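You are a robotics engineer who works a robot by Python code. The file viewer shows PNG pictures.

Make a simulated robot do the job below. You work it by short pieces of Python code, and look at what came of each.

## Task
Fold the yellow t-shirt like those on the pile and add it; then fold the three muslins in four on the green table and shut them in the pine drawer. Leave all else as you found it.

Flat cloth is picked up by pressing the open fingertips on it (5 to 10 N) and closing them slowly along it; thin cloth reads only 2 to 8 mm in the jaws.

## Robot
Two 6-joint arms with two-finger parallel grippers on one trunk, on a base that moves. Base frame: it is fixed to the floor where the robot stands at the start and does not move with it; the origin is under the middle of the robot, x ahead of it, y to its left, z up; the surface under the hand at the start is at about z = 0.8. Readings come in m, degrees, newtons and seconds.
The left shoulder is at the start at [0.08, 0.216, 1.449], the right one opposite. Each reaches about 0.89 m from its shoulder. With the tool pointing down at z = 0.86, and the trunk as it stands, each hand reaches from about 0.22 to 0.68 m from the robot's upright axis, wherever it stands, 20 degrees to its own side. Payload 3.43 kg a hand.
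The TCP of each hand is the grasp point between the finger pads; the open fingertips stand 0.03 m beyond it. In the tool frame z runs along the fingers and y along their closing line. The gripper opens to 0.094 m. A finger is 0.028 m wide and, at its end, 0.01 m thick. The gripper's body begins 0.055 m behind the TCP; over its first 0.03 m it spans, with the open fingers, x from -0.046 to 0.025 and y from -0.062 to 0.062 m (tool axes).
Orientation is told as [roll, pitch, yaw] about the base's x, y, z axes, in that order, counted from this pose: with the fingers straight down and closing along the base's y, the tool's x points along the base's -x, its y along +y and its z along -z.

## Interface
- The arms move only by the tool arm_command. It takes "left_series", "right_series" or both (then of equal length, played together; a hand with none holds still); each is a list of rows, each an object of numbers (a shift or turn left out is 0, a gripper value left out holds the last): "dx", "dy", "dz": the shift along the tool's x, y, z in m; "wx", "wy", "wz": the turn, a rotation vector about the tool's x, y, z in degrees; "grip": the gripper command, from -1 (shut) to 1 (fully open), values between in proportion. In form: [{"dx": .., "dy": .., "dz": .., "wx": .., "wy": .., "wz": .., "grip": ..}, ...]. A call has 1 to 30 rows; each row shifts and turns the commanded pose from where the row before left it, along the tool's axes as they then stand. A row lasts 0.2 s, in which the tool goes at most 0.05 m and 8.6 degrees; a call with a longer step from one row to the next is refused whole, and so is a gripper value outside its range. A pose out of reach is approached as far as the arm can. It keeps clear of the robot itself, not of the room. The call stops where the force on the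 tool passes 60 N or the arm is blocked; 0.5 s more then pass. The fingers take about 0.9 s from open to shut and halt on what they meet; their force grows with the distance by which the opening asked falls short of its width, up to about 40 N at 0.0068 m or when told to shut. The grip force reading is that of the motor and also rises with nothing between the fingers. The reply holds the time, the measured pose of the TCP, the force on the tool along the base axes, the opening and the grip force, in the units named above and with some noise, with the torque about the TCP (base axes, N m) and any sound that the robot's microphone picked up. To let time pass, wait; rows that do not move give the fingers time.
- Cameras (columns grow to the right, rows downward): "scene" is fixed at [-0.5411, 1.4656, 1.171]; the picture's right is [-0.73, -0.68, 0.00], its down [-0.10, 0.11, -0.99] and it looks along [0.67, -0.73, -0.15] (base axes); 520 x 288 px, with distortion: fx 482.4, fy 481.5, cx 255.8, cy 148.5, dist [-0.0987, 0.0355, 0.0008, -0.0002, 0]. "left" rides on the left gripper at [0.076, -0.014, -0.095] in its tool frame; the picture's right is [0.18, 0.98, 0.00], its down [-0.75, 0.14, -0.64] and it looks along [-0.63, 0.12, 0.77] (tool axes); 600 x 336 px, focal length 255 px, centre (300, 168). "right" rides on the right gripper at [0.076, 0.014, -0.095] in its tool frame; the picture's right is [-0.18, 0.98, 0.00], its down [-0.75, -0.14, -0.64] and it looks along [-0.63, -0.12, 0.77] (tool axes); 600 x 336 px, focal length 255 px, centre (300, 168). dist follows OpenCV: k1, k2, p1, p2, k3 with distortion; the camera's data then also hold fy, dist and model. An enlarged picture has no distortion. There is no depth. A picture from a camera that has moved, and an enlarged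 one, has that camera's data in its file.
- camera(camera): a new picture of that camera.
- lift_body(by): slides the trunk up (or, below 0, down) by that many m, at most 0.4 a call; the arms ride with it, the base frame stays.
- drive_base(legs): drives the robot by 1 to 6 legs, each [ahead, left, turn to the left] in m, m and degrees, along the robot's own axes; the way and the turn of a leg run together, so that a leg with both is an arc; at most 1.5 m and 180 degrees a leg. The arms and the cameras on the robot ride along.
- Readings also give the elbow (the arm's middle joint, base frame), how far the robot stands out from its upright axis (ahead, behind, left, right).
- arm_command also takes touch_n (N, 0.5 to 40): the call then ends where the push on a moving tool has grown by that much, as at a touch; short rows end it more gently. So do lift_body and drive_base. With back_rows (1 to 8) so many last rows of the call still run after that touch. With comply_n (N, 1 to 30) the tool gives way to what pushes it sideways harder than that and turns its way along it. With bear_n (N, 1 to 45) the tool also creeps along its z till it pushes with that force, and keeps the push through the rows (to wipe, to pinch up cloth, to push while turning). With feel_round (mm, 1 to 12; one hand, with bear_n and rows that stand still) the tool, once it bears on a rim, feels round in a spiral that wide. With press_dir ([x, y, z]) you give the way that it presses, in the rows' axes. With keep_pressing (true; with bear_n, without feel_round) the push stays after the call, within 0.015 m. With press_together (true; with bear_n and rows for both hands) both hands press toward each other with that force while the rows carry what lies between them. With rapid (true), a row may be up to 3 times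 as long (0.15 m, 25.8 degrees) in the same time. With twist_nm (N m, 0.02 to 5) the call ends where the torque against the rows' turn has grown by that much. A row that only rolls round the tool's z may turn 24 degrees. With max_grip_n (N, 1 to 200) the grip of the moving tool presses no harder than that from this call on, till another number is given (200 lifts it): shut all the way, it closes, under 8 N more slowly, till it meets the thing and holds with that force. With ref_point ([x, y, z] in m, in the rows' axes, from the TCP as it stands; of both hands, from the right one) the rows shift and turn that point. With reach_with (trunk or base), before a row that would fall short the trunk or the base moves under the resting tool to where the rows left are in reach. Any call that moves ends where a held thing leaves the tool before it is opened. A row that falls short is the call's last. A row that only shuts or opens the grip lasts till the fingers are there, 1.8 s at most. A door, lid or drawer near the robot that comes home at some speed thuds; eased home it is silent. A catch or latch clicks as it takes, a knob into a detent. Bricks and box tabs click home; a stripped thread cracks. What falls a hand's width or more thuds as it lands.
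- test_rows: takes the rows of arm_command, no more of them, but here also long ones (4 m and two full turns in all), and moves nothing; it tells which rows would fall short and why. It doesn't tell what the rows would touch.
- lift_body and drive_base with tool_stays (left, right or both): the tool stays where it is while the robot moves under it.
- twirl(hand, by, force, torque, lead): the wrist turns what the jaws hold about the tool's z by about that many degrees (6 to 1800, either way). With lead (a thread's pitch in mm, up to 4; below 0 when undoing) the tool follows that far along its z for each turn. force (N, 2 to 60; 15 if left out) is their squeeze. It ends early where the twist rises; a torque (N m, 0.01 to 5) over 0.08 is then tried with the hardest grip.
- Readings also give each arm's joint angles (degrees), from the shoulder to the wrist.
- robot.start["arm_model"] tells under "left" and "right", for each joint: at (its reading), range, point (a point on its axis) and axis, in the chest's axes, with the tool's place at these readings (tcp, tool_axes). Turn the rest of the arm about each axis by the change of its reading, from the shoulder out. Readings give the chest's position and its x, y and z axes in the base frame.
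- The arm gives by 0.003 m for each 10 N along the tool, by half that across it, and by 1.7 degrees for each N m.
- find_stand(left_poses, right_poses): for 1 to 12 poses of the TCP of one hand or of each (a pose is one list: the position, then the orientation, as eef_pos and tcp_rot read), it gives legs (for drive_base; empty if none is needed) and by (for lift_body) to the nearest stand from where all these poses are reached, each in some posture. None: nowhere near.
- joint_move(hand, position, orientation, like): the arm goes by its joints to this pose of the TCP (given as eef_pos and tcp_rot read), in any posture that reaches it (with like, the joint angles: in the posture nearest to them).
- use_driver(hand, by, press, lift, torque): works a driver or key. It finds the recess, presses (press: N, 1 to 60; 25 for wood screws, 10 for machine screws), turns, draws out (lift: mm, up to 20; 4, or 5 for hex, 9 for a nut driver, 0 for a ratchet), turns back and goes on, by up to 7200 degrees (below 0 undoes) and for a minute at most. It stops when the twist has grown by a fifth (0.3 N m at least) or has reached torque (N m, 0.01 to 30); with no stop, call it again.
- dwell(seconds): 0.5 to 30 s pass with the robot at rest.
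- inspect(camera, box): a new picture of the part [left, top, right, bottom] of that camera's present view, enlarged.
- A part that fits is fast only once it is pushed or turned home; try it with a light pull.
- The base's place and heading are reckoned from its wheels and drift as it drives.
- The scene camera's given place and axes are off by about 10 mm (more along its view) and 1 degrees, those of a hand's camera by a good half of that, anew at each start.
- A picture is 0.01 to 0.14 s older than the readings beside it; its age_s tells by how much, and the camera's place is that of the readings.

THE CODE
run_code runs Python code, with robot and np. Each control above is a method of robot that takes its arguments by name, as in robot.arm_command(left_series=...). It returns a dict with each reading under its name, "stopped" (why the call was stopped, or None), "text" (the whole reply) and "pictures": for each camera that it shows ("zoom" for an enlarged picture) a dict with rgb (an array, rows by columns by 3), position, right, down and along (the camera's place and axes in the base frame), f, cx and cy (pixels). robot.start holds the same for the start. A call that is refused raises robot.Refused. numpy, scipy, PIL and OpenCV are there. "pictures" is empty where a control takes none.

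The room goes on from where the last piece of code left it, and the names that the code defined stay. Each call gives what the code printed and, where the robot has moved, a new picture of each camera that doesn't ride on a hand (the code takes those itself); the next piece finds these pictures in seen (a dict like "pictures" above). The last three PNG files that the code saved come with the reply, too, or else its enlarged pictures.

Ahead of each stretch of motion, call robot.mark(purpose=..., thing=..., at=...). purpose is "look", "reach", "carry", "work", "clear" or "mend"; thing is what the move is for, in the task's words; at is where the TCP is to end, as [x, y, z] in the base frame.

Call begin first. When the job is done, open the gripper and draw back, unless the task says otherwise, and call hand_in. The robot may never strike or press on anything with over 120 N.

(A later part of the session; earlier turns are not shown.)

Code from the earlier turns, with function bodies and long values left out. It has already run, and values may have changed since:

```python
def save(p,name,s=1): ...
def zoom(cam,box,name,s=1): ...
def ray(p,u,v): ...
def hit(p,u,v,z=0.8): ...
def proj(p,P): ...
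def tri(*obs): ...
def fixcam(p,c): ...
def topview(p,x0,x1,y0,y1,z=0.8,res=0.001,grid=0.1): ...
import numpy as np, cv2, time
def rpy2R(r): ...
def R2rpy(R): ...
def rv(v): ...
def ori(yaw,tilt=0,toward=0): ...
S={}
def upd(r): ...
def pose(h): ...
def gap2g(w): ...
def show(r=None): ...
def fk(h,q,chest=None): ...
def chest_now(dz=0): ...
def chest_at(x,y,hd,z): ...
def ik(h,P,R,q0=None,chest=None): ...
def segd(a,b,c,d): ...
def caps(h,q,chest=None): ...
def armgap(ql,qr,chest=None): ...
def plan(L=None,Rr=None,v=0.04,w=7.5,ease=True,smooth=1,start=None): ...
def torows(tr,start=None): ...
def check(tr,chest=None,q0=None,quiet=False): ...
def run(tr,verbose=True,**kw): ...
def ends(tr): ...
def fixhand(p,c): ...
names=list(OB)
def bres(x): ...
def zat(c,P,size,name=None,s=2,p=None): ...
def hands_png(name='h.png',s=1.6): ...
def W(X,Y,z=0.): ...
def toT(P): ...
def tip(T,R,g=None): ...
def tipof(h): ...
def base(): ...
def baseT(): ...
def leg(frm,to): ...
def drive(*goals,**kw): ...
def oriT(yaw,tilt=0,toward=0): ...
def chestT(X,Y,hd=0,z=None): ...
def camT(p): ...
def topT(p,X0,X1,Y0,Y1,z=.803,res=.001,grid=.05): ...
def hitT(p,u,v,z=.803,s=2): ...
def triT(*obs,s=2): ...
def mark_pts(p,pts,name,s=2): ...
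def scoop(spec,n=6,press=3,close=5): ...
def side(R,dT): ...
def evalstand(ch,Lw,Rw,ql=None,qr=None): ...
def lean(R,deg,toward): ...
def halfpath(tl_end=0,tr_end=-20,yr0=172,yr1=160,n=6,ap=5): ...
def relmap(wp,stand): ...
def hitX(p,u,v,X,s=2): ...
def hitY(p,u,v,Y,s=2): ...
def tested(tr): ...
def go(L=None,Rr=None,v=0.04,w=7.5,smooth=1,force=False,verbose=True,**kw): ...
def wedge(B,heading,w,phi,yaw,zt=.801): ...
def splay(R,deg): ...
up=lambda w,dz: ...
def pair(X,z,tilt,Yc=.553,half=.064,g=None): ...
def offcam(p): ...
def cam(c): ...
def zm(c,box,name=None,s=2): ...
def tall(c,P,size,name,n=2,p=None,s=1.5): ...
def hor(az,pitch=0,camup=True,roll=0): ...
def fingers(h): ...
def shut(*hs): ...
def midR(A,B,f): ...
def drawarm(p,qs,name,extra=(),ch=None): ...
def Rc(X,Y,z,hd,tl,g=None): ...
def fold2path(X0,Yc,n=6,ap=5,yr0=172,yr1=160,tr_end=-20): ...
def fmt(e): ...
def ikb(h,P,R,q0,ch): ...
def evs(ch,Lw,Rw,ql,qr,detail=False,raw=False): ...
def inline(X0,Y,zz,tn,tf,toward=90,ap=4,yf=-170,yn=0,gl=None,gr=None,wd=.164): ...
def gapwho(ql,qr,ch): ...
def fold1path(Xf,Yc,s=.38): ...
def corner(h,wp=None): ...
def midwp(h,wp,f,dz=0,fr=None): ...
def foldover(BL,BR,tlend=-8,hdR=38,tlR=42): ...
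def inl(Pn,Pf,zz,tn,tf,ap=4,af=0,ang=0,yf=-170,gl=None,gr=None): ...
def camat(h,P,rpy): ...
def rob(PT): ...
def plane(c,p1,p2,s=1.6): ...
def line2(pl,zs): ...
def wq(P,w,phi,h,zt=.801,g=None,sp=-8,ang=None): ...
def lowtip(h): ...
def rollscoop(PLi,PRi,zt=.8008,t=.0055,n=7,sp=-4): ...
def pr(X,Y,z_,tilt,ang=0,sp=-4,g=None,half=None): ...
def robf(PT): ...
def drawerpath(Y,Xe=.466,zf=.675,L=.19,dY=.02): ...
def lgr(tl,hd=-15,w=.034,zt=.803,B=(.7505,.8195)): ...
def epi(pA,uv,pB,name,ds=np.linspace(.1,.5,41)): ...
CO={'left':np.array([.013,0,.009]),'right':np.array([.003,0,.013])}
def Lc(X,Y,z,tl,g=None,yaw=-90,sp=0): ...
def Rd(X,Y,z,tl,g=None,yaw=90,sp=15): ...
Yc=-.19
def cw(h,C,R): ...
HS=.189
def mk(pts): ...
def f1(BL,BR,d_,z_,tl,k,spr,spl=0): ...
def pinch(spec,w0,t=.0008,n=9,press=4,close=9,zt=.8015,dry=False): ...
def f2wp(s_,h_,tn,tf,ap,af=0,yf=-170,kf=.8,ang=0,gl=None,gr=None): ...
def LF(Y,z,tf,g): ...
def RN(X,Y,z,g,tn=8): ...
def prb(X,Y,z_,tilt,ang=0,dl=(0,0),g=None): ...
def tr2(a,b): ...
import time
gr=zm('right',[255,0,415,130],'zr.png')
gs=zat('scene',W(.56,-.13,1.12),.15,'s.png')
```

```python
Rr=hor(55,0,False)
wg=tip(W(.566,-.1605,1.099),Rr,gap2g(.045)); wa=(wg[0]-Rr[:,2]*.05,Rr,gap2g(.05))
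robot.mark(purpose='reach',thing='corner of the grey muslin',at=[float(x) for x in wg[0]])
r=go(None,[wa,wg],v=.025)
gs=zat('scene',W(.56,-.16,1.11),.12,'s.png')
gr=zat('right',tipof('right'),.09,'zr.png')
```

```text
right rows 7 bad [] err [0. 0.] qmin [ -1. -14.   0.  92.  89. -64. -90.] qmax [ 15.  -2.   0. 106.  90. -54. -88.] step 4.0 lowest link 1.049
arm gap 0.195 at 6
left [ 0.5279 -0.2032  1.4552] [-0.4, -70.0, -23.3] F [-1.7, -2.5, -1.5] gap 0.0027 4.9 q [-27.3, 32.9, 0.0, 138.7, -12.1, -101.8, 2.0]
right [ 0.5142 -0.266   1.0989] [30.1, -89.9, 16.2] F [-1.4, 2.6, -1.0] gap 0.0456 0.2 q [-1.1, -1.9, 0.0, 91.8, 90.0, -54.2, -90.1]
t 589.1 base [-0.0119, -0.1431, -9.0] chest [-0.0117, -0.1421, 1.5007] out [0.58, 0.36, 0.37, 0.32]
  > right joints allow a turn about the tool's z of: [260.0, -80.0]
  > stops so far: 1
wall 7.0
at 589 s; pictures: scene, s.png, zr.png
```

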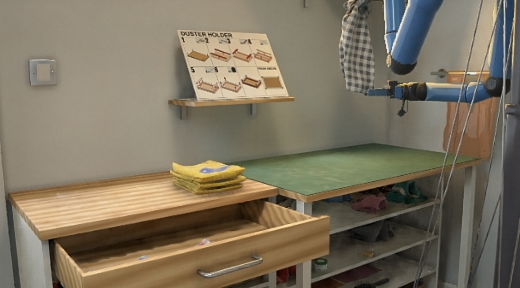

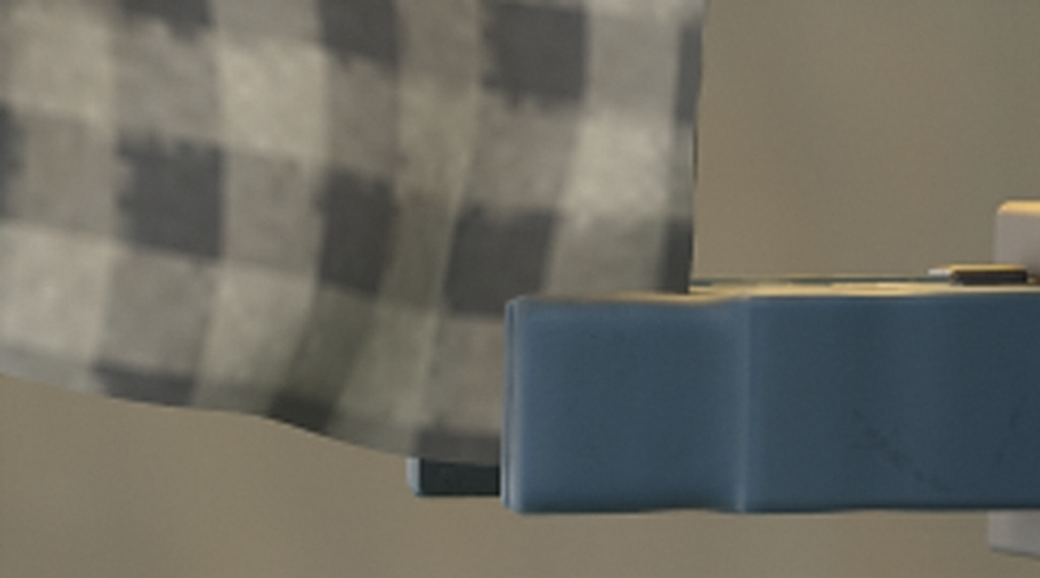

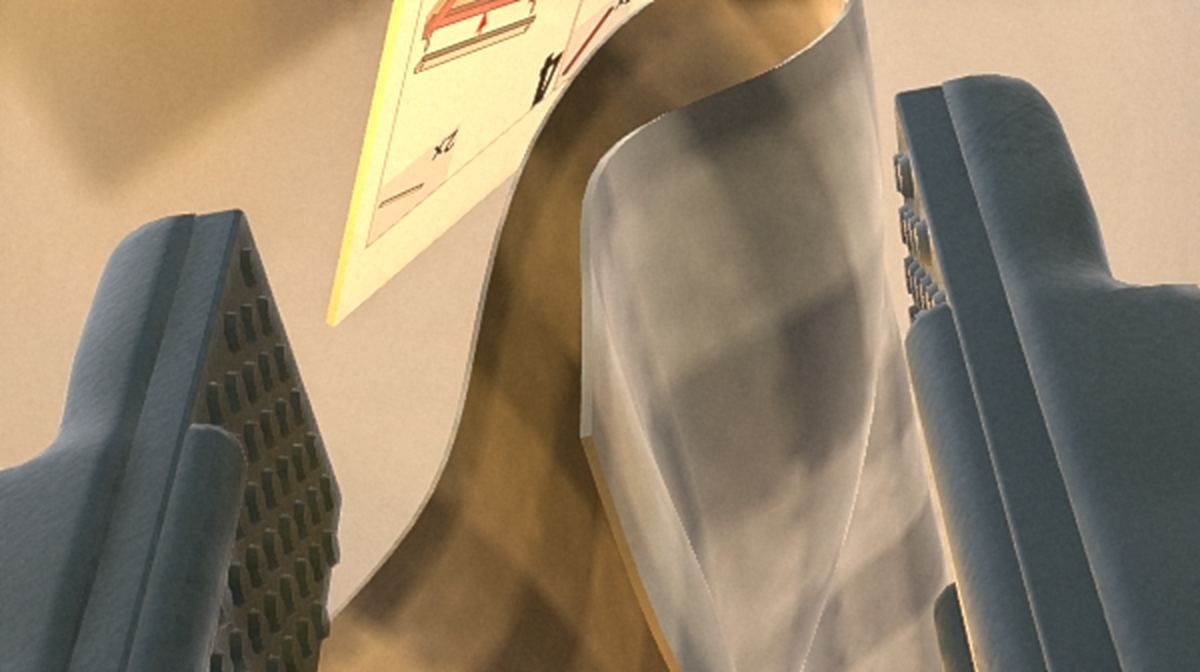

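```python
robot.mark(purpose='work',thing='grey muslin, hang it from a corner',at=[float(x) for x in W(.61,-.18,1.39)])
r=shut('right')
Rh=oriT(90,66,0); R0=pose('right')[1]
Lw=[tip(W(.58,-.06,1.40),hor(-30,20,False)),tip(W(.57,.0,1.29),hor(-50,20,False)),tip(W(.575,-.025,1.17),hor(-62,20,False)),tip(W(.585,-.06,1.10),hor(-66,20,False))]
Rw=[tip(W(.575,-.19,1.15),midR(R0,Rh,.15)),tip(W(.59,-.205,1.26),midR(R0,Rh,.5)),tip(W(.605,-.195,1.35),midR(R0,Rh,.85)),tip(W(.61,-.18,1.39),Rh)]
tr=plan(Lw,Rw,.035,7); ok,_=check(tr); print(tested(tr))
gr=zat('right',tipof('right'),.09,'zr.png')
```

```text
left [ 0.5282 -0.2032  1.4551] [-0.4, -70.0, -23.3] F [-1.8, -2.4, -1.4] gap 0.0027 5.0 q [-27.3, 32.9, 0.0, 138.7, -12.1, -101.8, 2.0]
right [ 0.5149 -0.2661  1.0987] [65.1, -89.7, -18.9] F [-1.5, 2.6, -0.4] gap 0.0055 40.1 q [-1.2, -1.9, 0.0, 91.7, 90.0, -54.0, -90.0]
t 590.2 base [-0.0119, -0.1431, -9.0] chest [-0.0115, -0.1421, 1.5007] out [0.58, 0.36, 0.37, 0.32]
  > right joints allow a turn about the tool's z of: [260.0, -80.0]
  > stops so far: 1
left rows 28 bad [19, 20, 21, 22, 23, 24, 25, 26, 27] err [30.  26.2] qmin [ -40.   -4.    0.   79. -133.  -76.  126.] qmax [ -26.   27.    0.  100. -124.  -53.  171.] step 9.0 lowest link 0.986
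right rows 28 bad [0, 1, 2, 3, 4, 5, 6, 7, 8, 9, 10, 11, 12, 13, 14, 15, 16, 17, 18, 19, 20, 21, 22, 23, 24, 25, 26, 27] err [164.6  65.1] qmin [ -37.   30.    0.    3.  -51. -114. -169.] qmax [  8.  94.   0.  29. 121. -96. -33.] step 35.0 lowest link 0.948
arm gap 0.073 at 6
left hand would fall short: row 16, 17, 18, 19, 20, 21, 22, 23, 24, 25, 27 (row 16: joint 5 at its end (1 is at the shoulder); short by 0.02 m and 3.0 degrees; no clear posture reaches the last pose from here; it does with the base 0.2 m ahead and 0.0 to the left and the trunk moved by -0.3; it does with the tool turned by [-7.0, -23.0, 18.0] degrees about the base axes; with reach_with the robot looks for a place from which the rows are in reach)
right hand would fall short: row 15, 19, 20, 21, 22, 23, 24, 25, 26, 27, 28 (row 15: joint 5 at its end (1 is at the shoulder); short by 0.008 m and 6.0 degrees; no clear posture reaches the last pose from here; it does with the base 0.318 m ahead and 0.318 to the left; with reach_with the robot looks for a place from which the rows are in reach)
at 592 s; pictures: scene, zr.png
```

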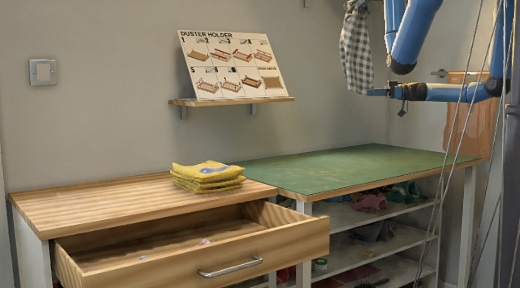

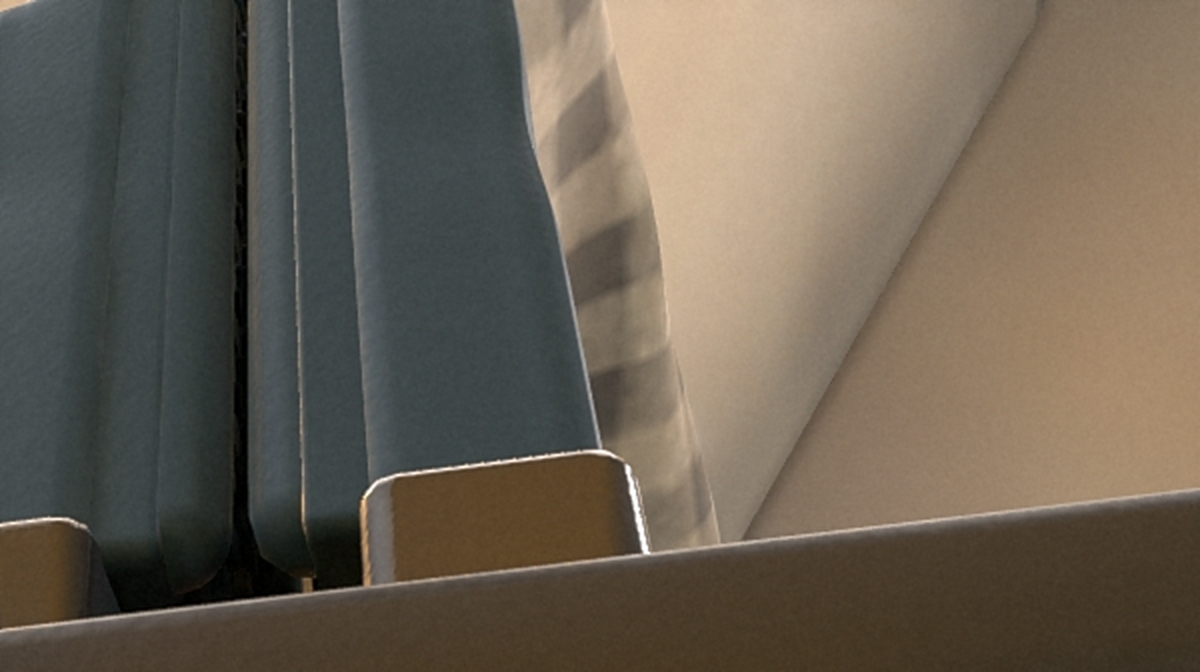

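```python
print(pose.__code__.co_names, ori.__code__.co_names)
R0=np.diag([-1.,1.,-1.])
print(toT(tipof('right')),toT(tipof('left')), np.abs(pose('right')[1]-Rr).max())
import types
used=set()
for n,f in list(globals().items()):
    if isinstance(f,types.FunctionType) and f.__globals__ is globals():
        def names(c):
            s=set(c.co_names)
            for k in c.co_consts:
                if isinstance(k,types.CodeType): s|=names(k)
            return s
        used|={x for x in names(f.__code__) if x in globals() and not callable(globals()[x]) and not isinstance(globals()[x],types.ModuleType)}
print(sorted(used))
```

```text
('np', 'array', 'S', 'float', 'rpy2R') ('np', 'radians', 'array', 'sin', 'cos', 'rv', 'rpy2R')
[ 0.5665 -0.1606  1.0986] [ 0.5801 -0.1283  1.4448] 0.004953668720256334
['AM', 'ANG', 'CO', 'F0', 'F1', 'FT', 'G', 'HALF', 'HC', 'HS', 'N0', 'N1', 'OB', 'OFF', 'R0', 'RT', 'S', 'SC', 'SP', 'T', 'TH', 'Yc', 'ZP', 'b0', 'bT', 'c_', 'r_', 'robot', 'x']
at 592 s; pictures: none, as the robot has not moved
```

```python
Ra=pose('right')[1]
Rw=[tip(W(.575,-.19,1.15),midR(Ra,Rh,.15)),tip(W(.59,-.205,1.26),midR(Ra,Rh,.5)),tip(W(.605,-.195,1.35),midR(Ra,Rh,.85)),tip(W(.61,-.18,1.39),Rh)]
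Lw=[tip(W(.58,-.06,1.40),hor(-30,20,False)),tip(W(.57,.0,1.29),hor(-50,20,False)),tip(W(.575,-.025,1.17),hor(-62,20,False)),tip(W(.585,-.06,1.10),hor(-66,20,False))]
tr=plan(Lw,Rw,.035,7); ok,_=check(tr); print(tested(tr))
gr=zat('right',tipof('right'),.09,'zr.png')
```

```text
left rows 16 bad [] err [0. 0.] qmin [ -19.    8.    0.   94.    2. -100.  -73.] qmax [ 16.  29.   0. 142.  67. -81.  -0.] step 13.0 lowest link 1.093
right rows 16 bad [] err [0. 0.] qmin [-30.  -3.   0.  98. -27. -96. -84.] qmax [  1.  29.   0. 134.  82. -54. -59.] step 9.0 lowest link 1.082
arm gap 0.174 at 8
every row is in reach
at 596 s; pictures: scene, zr.png
```

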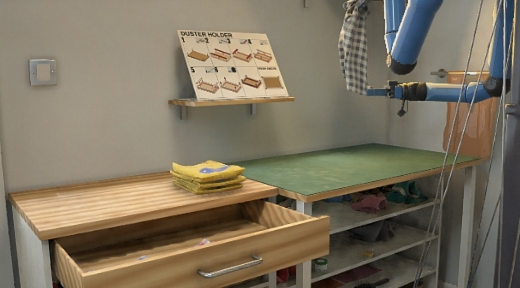

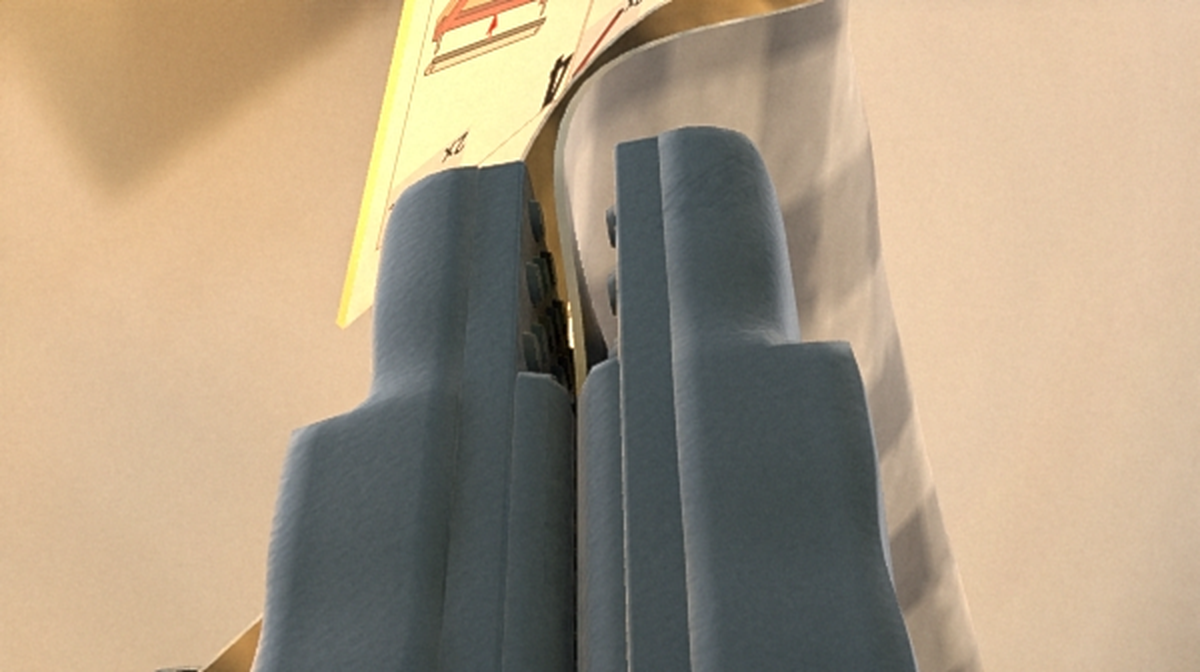

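```python
robot.mark(purpose='work',thing='grey muslin, hang it from a corner',at=[float(x) for x in Rw[-1][0]])
r=go(Lw,Rw,v=.035,w=7,verbose=False)
print(S['right_finger_gap'],S['right_finger_force'])
gs=tall('scene',W(.60,-.13,1.13),.62,'s0.png',n=2,s=1.3)
```

```text
0.0051 40.2
at 602 s; pictures: scene, s0.png
```

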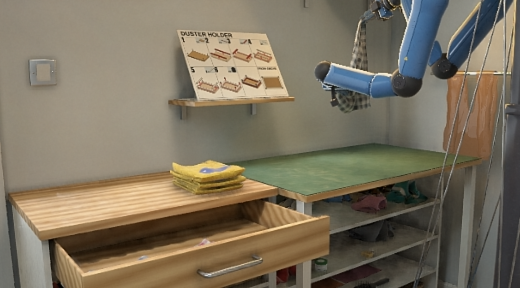

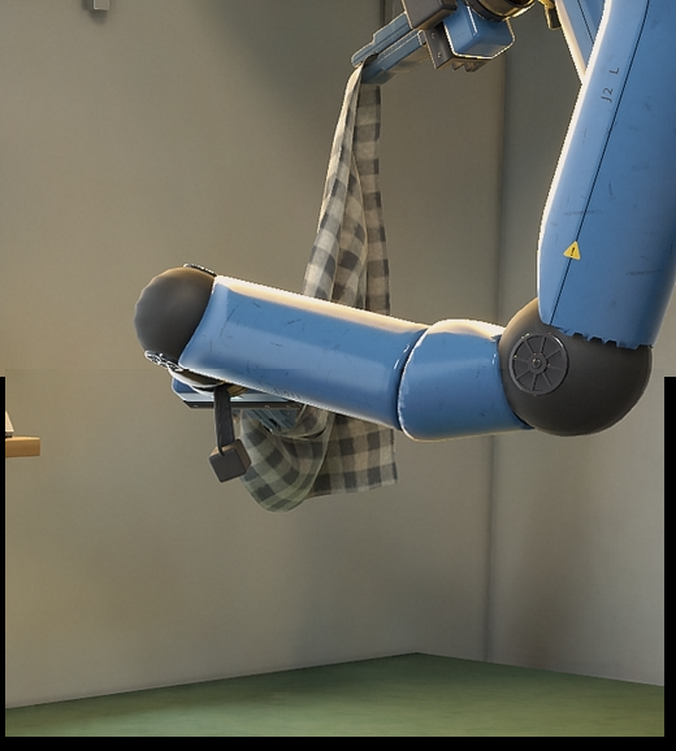

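```python
lrd=tip(W(.56,.04,.995),hor(-70,20,False),gap2g(.05))
robot.mark(purpose='clear',thing='grey muslin',at=[float(x) for x in lrd[0]])
r=go([tip(W(.585,-.057,1.095),hor(-66,20,False),gap2g(.02)),tip(W(.583,-.052,1.09),hor(-66,20,False),gap2g(.05))],v=.004,verbose=False)
r=go([tip(W(.565,.01,1.06),hor(-68,20,False),gap2g(.05)),lrd],v=.025,verbose=False)
time.sleep(3)
gs=tall('scene',W(.60,-.15,1.11),.64,'s.png',n=3,s=1.2)
hands_png()
```

```text
at 609 s; pictures: scene, s.png, h.png
```

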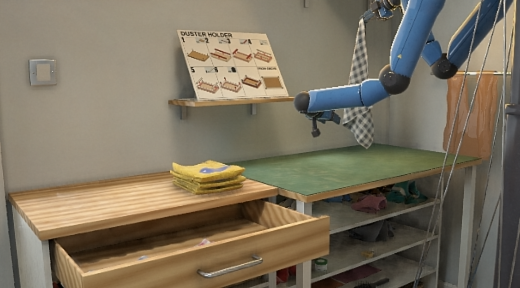

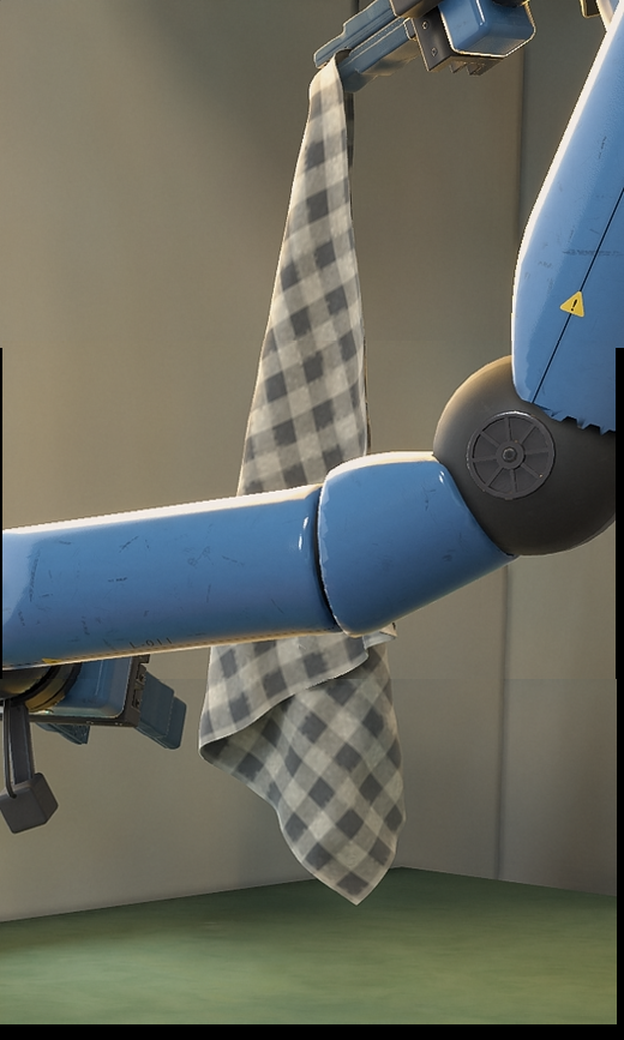

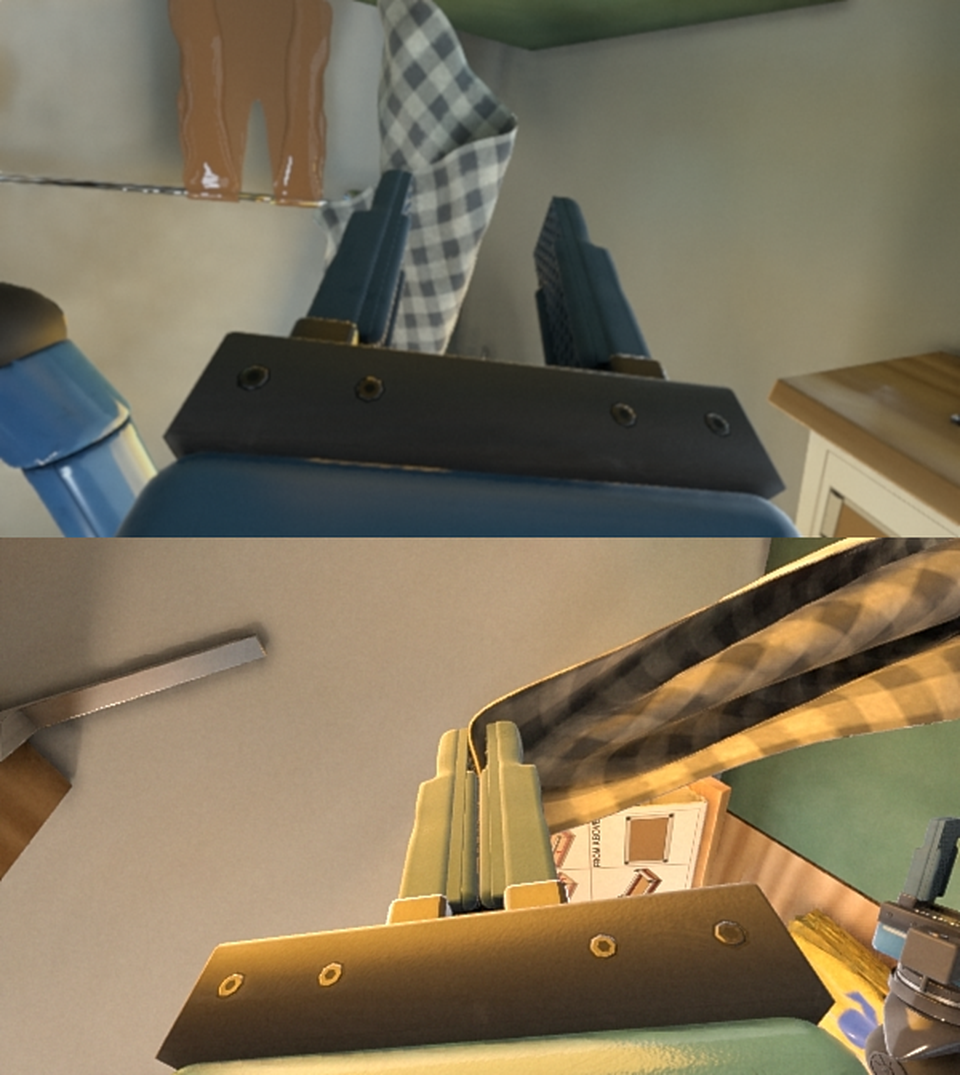

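```python
time.sleep(2)
gs=zat('scene',W(.59,-.17,.985),.2,'s.png')
gl=zm('left',[170,30,370,170],'zl.png')
```

```text
at 609 s; pictures: s.png, zl.png
```

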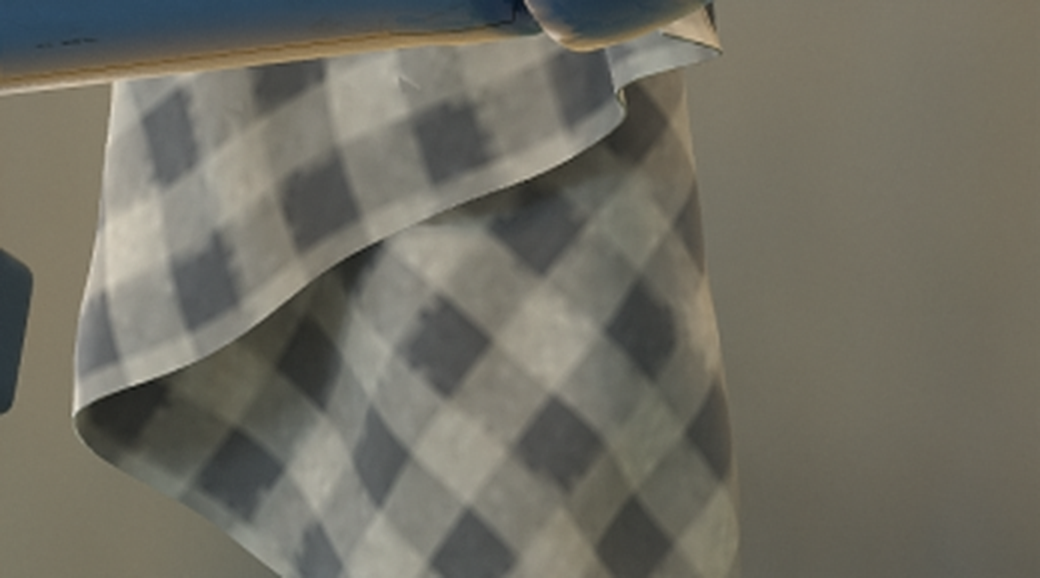

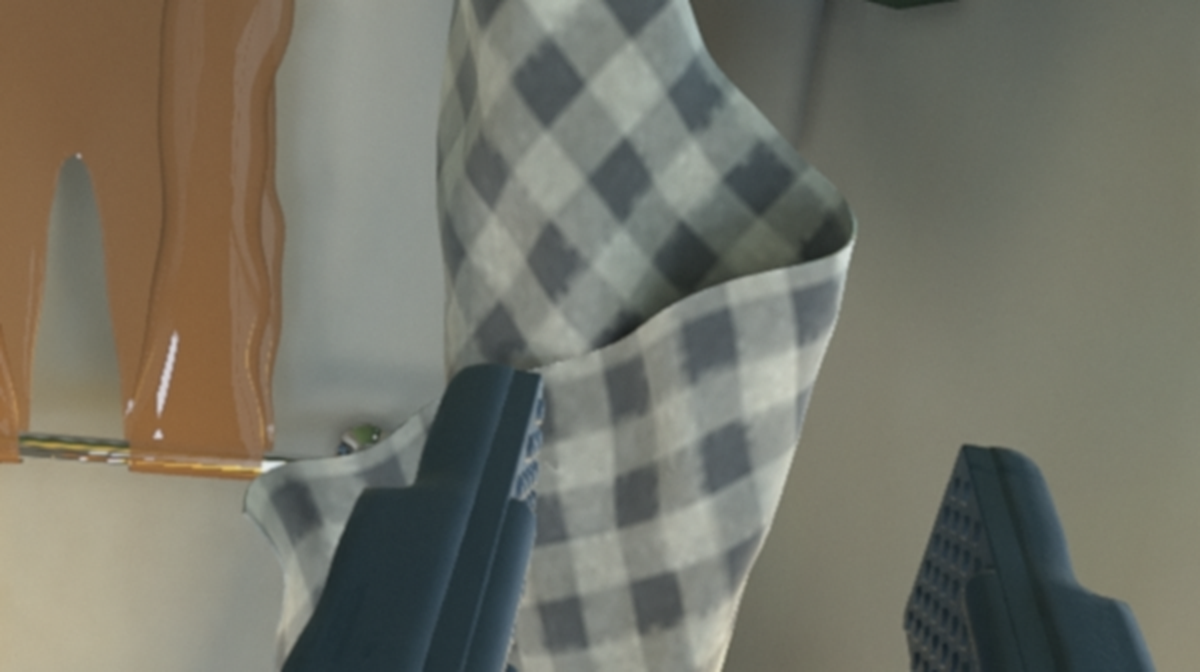

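```python
for a,b in [((75,410),(855,235)),((385,238),(620,340)),((625,112),(420,415)),((722,52),(255,480)),((722,52),(245,510)),((665,33),(245,510))]: print(a,triT((gs,*a),(gl,*b)))
g2=zat('scene',W(.555,-.22,1.04),.07,'s.png'); g3=zm('left',[185,105,245,165],'zl.png')
```

```text
(75, 410) (array([ 0.65  , -0.1071,  0.9608]), array([0.0022, 0.0022]))
(385, 238) (array([ 0.6072, -0.1484,  0.9964]), array([0.001, 0.001]))
(625, 112) (array([ 0.5581, -0.1608,  1.0236]), array([0.0005, 0.0005]))
(722, 52) (array([ 0.5158, -0.1378,  1.0387]), array([0.0001, 0.0001]))
(722, 52) (array([ 0.5122, -0.1313,  1.0418]), array([0.0029, 0.0029]))
(665, 33) (array([ 0.5131, -0.1189,  1.0423]), array([0.0011, 0.0011]))
at 609 s; pictures: s.png, zl.png
```

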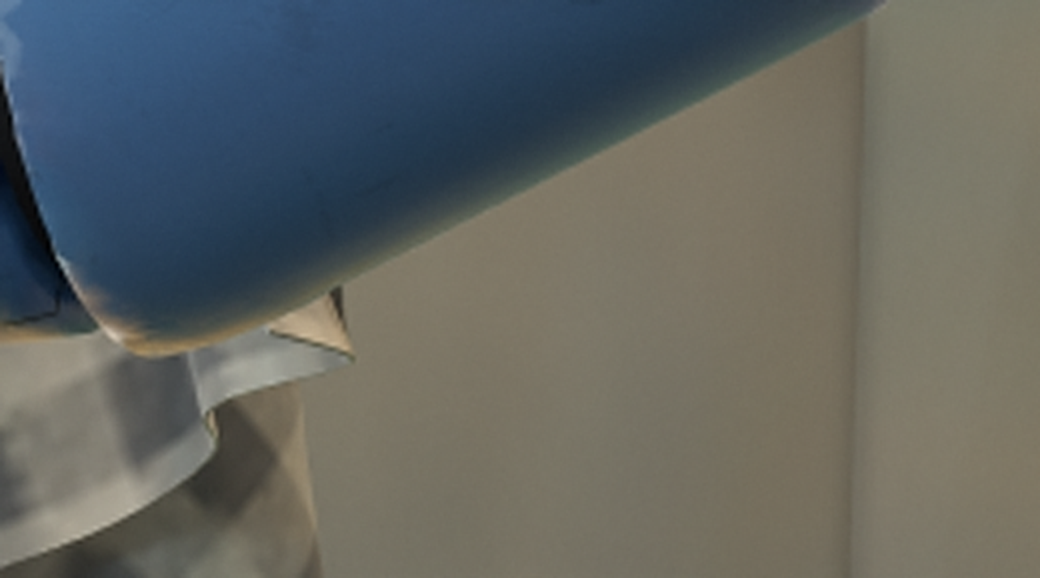

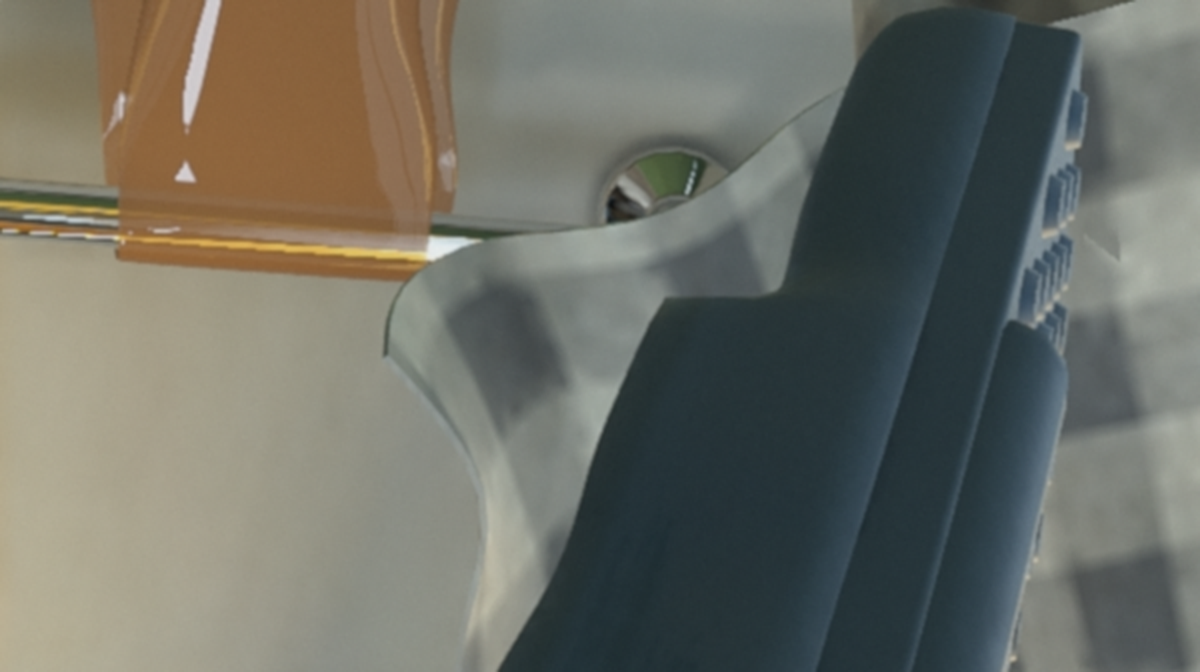

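```python
Rq=hor(-64,15,False); Rc_=W(.513,-.119,1.042)
wg=tip(Rc_+Rq[:,2]*.022-Rq[:,0]*.009,Rq,gap2g(.05)); wa=(wg[0]-Rq[:,2]*.045,Rq,gap2g(.05))
robot.mark(purpose='reach',thing='second corner of the grey muslin',at=[float(x) for x in wg[0]])
r=go([(wg[0]-Rq[:,2]*.10+[0,0,-.025],midR(pose('left')[1],Rq,.7),gap2g(.05)),wa],v=.03)
gl=zat('left',Rc_,.12); mark_pts(gl,[Rc_,W(.5158,-.1378,1.0387),W(.5581,-.1608,1.0236)],'zl.png')
gs=zat('scene',Rc_,.14,'s.png')
```

```text
left rows 8 bad [] err [0. 0.] qmin [  6.  -7.   0.  76.  70. -90. -95.] qmax [ 23.   9.   0. 100.  73. -71. -81.] step 7.0 lowest link 1.01
arm gap 0.205 at 7
left [ 0.4744 -0.1475  1.0654] [-0.2, -75.0, -72.9] F [-1.2, -3.2, -0.2] gap 0.0495 0.0 q [6.0, -6.3, 0.0, 99.7, 72.9, -71.8, -81.1]
right [ 0.5465 -0.2651  1.4028] [-66.4, -0.1, 81.2] F [-0.1, 0.3, -1.3] gap 0.0051 40.4 q [-30.8, 28.7, 0.0, 130.8, -28.0, -95.6, -79.6]
t 611.5 base [-0.0119, -0.1431, -9.0] chest [-0.0118, -0.1419, 1.5008] out [0.6, 0.36, 0.37, 0.32]
  > left joints allow a turn about the tool's z of: [90.0, -250.0]
  > stops so far: 1
wall 5.9
at 612 s; pictures: scene, zl.png, s.png
```

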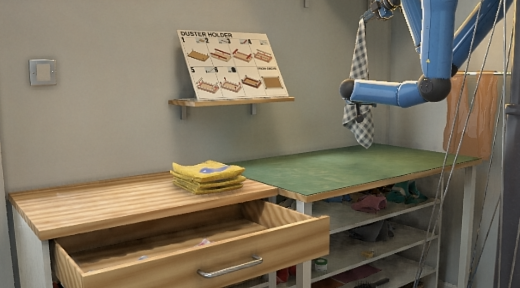

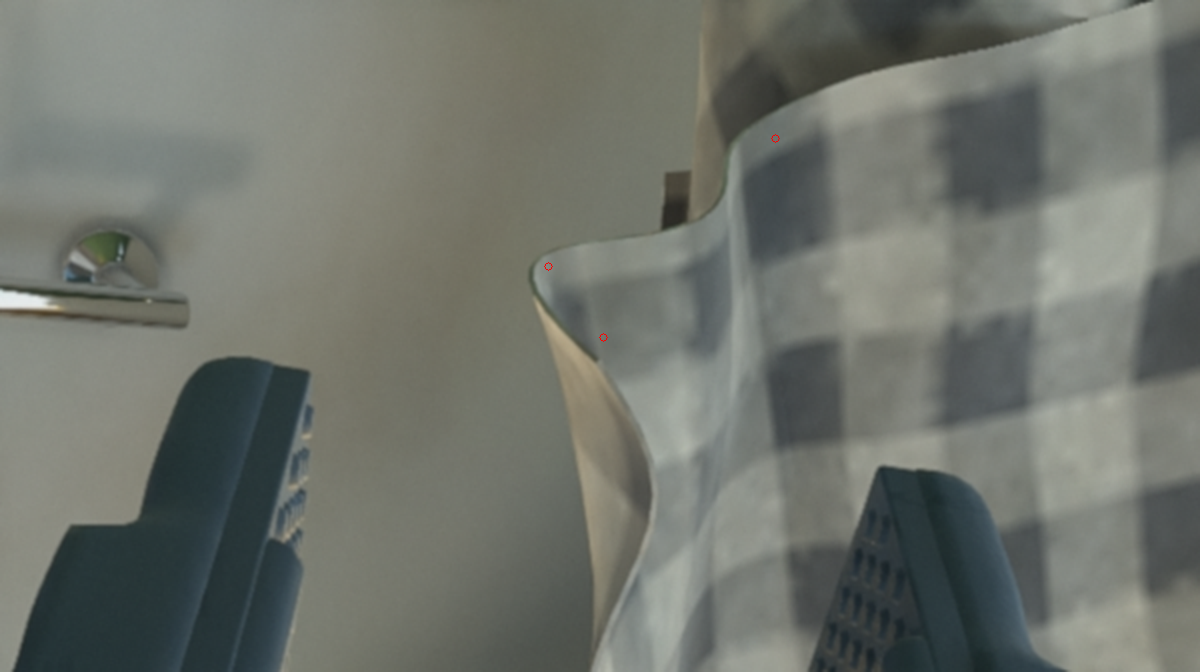

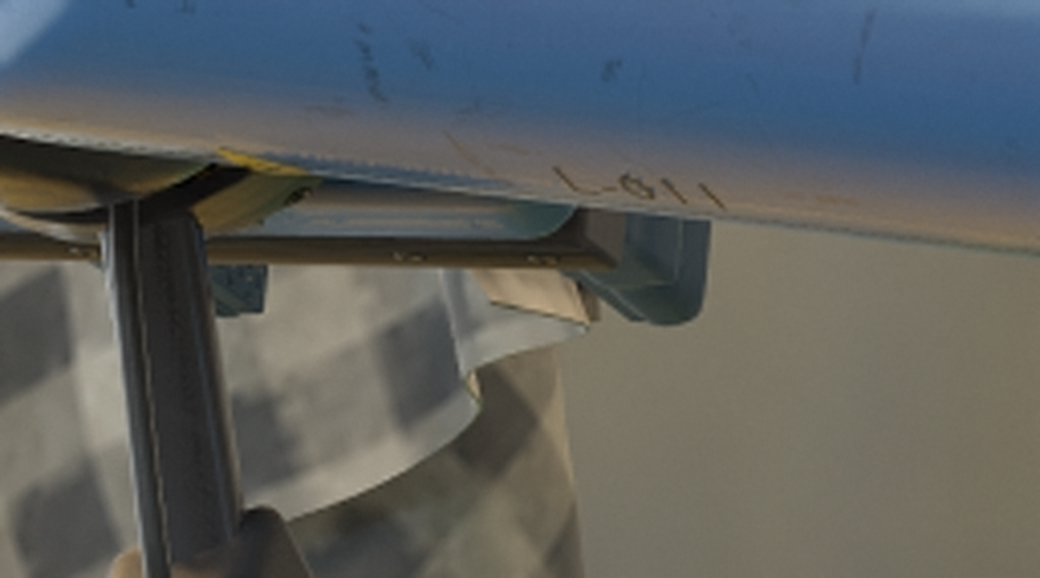

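```python
X_,e_=triT((gl,598,360),(gs,490,303),(g3,385,355)); print(X_,e_)
Rc_=W(*X_)
wg=tip(Rc_+Rq[:,2]*.021-Rq[:,0]*.008-Rq[:,1]*.002,Rq,gap2g(.05))
r=go([wg],v=.02,verbose=False)
gl=zat('left',tipof('left'),.09,'zl.png')
gs=zat('scene',Rc_,.1,'s.png')
```

```text
[ 0.5118 -0.1124  1.0421] [0.0027 0.0029 0.002 ]
at 613 s; pictures: scene, zl.png, s.png
```

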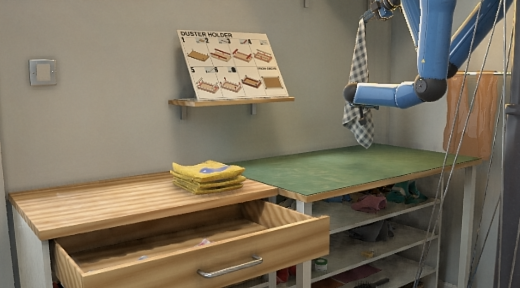

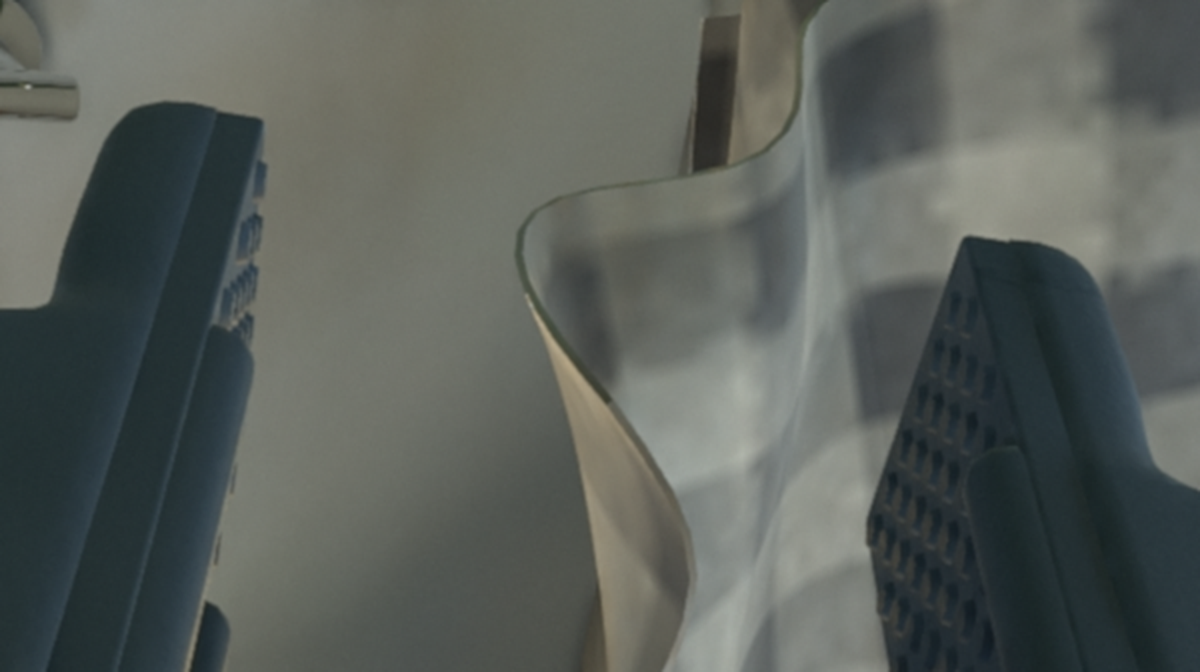

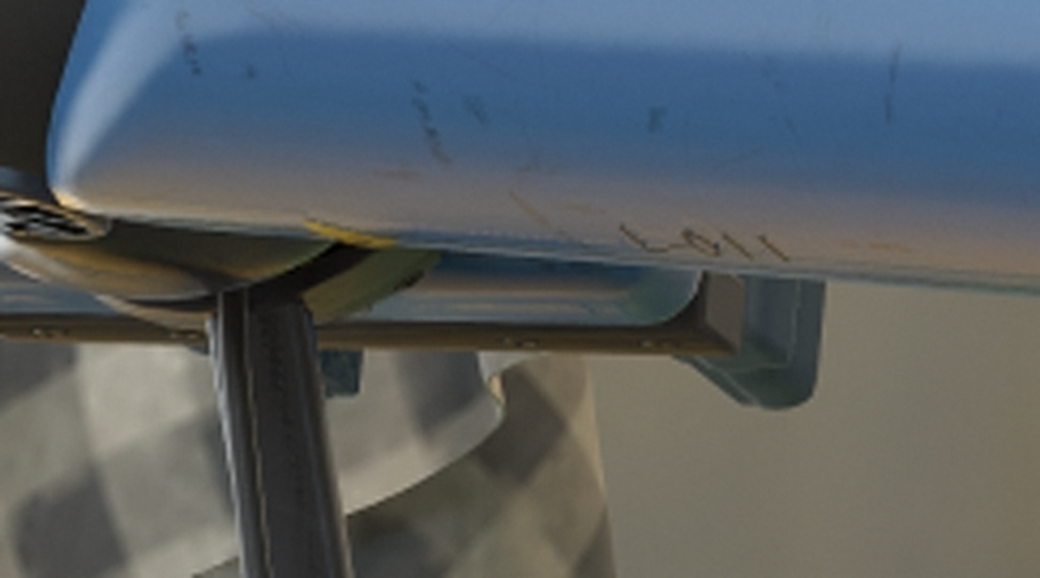

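```python
X_,e_=triT((gl,612,402),(g3,385,355)); P_,R_=pose('left'); print(X_,e_,R_.T@(W(*X_)-P_))
r=shut('left')
gl=zat('left',tipof('left'),.09,'zl.png')
print(CO,Yc,HS)
```

```text
[ 0.5122 -0.1184  1.0423] [0.0007 0.0007] [ 0.0063 -0.0004  0.0135]
left [ 0.4859 -0.183   1.0518] [-0.3, -75.0, -72.4] F [-1.0, -3.4, 0.7] gap 0.0016 40.1 q [-0.2, -4.0, 0.0, 95.0, 72.8, -64.7, -81.5]
right [ 0.5468 -0.2652  1.4026] [-66.4, -0.1, 81.2] F [-0.2, 0.5, -1.2] gap 0.0051 39.8 q [-30.8, 28.7, 0.0, 130.8, -28.0, -95.6, -79.6]
t 614.2 base [-0.0119, -0.1431, -9.0] chest [-0.0115, -0.142, 1.5007] out [0.6, 0.36, 0.37, 0.32]
  > left joints allow a turn about the tool's z of: [90.0, -250.0]
  > stops so far: 1
{'left': array([0.013, 0.   , 0.009]), 'right': array([0.003, 0.   , 0.013])} -0.19 0.189
at 615 s; pictures: scene, zl.png
```

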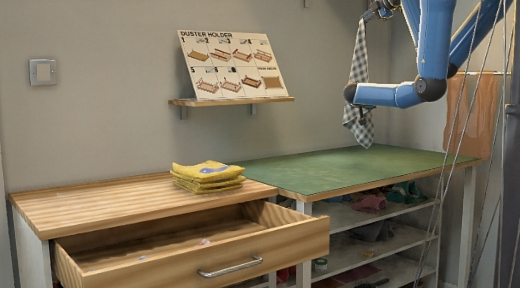

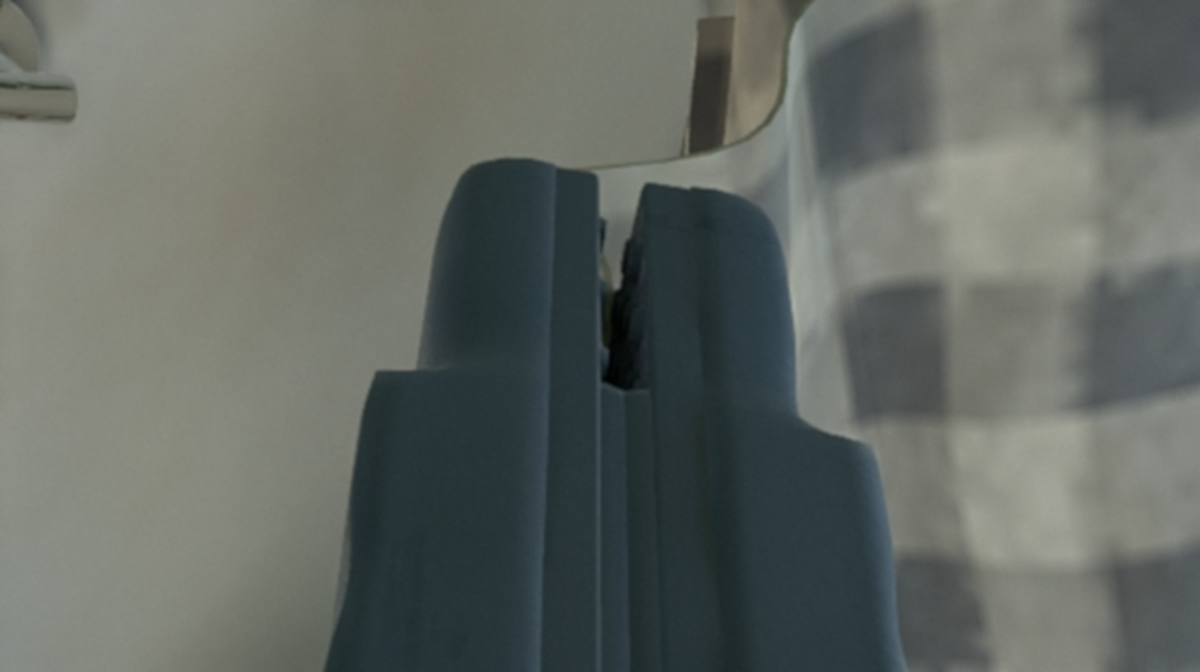

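```python
CO={'left':np.array([.0063,0,.0135]),'right':np.array([.010,0,.009])}
HS=.185
Lf=Lc(.69,Yc+HS,1.232,38,sp=0); Rf=Rd(.69,Yc-HS,1.232,38,sp=3)
La=pose('left')[1];Ra=pose('right')[1]
print(toT(corner('left')),toT(corner('right')))
Lw=[cw('left',(.555,-.065,1.13),midR(La,Lf[1],.3)),cw('left',(.62,-.025,1.215),midR(La,Lf[1],.68)),Lf]
Rw=[cw('right',(.61,-.245,1.385),midR(Ra,Rf[1],.2)),cw('right',(.65,-.325,1.32),midR(Ra,Rf[1],.6)),Rf]
tr=plan(Lw,Rw,.03,6.5); ok,_=check(tr); t=tested(tr); print(t)
d=[np.linalg.norm(corner('left',a)-corner('right',b)) for a,b in zip(tr['left'],tr['right'])]; print(np.round(d,3))
```

```text
[ 0.513  -0.1177  1.0422] [ 0.5889 -0.1894  1.399 ]
left rows 14 bad [] err [0. 0.] qmin [ -10.   -3.    0.  101.   -6. -100.  -83.] qmax [  2.  31.   0. 116.  65. -68. -65.] step 7.0 lowest link 1.07
right rows 14 bad [] err [0. 0.] qmin [ -28.   29.    0.  103.  -26. -101.  -90.] qmax [ -1.  30.   0. 131.  -3. -96. -80.] step 4.0 lowest link 1.146
arm gap 0.201 at 0
every row is in reach
[0.353 0.337 0.325 0.315 0.308 0.303 0.304 0.31  0.319 0.329 0.34  0.354 0.366 0.37 ]
at 615 s; pictures: scene
```

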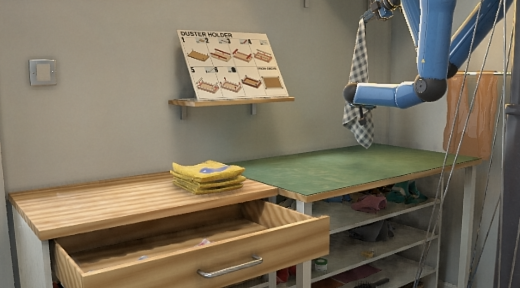

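```python
robot.mark(purpose='work',thing='grey muslin, spread it',at=[float(x) for x in Lf[0]])
r=go(Lw,Rw,v=.03,w=6.5,verbose=False); show(r)
time.sleep(2.5)
gs=tall('scene',W(.69,-.19,1.04),.5,'s.png',n=2,s=1.5)
hands_png()
```

```text
left [ 0.6703 -0.1134  1.2435] [38.1, 0.1, -98.5] F [-2.3, -1.0, -0.7] gap 0.0016 40.2 q [-10.1, 30.9, 0.0, 103.7, -6.6, -96.9, -82.5]
right [ 0.6215 -0.4642  1.2383] [-38.3, 2.4, 79.4] F [0.4, 0.5, -1.6] gap 0.0051 39.3 q [-0.8, 30.2, 0.0, 103.7, -3.4, -95.6, -89.9]
t 618.0 base [-0.0119, -0.1431, -9.0] chest [-0.0116, -0.1422, 1.5007] out [0.7, 0.36, 0.37, 0.32]
  > left joints allow a turn about the tool's z of: [90.0, -250.0]
  > right joints allow a turn about the tool's z of: [260.0, -80.0]
  > stops so far: 1
at 622 s; pictures: scene, s.png, h.png
```

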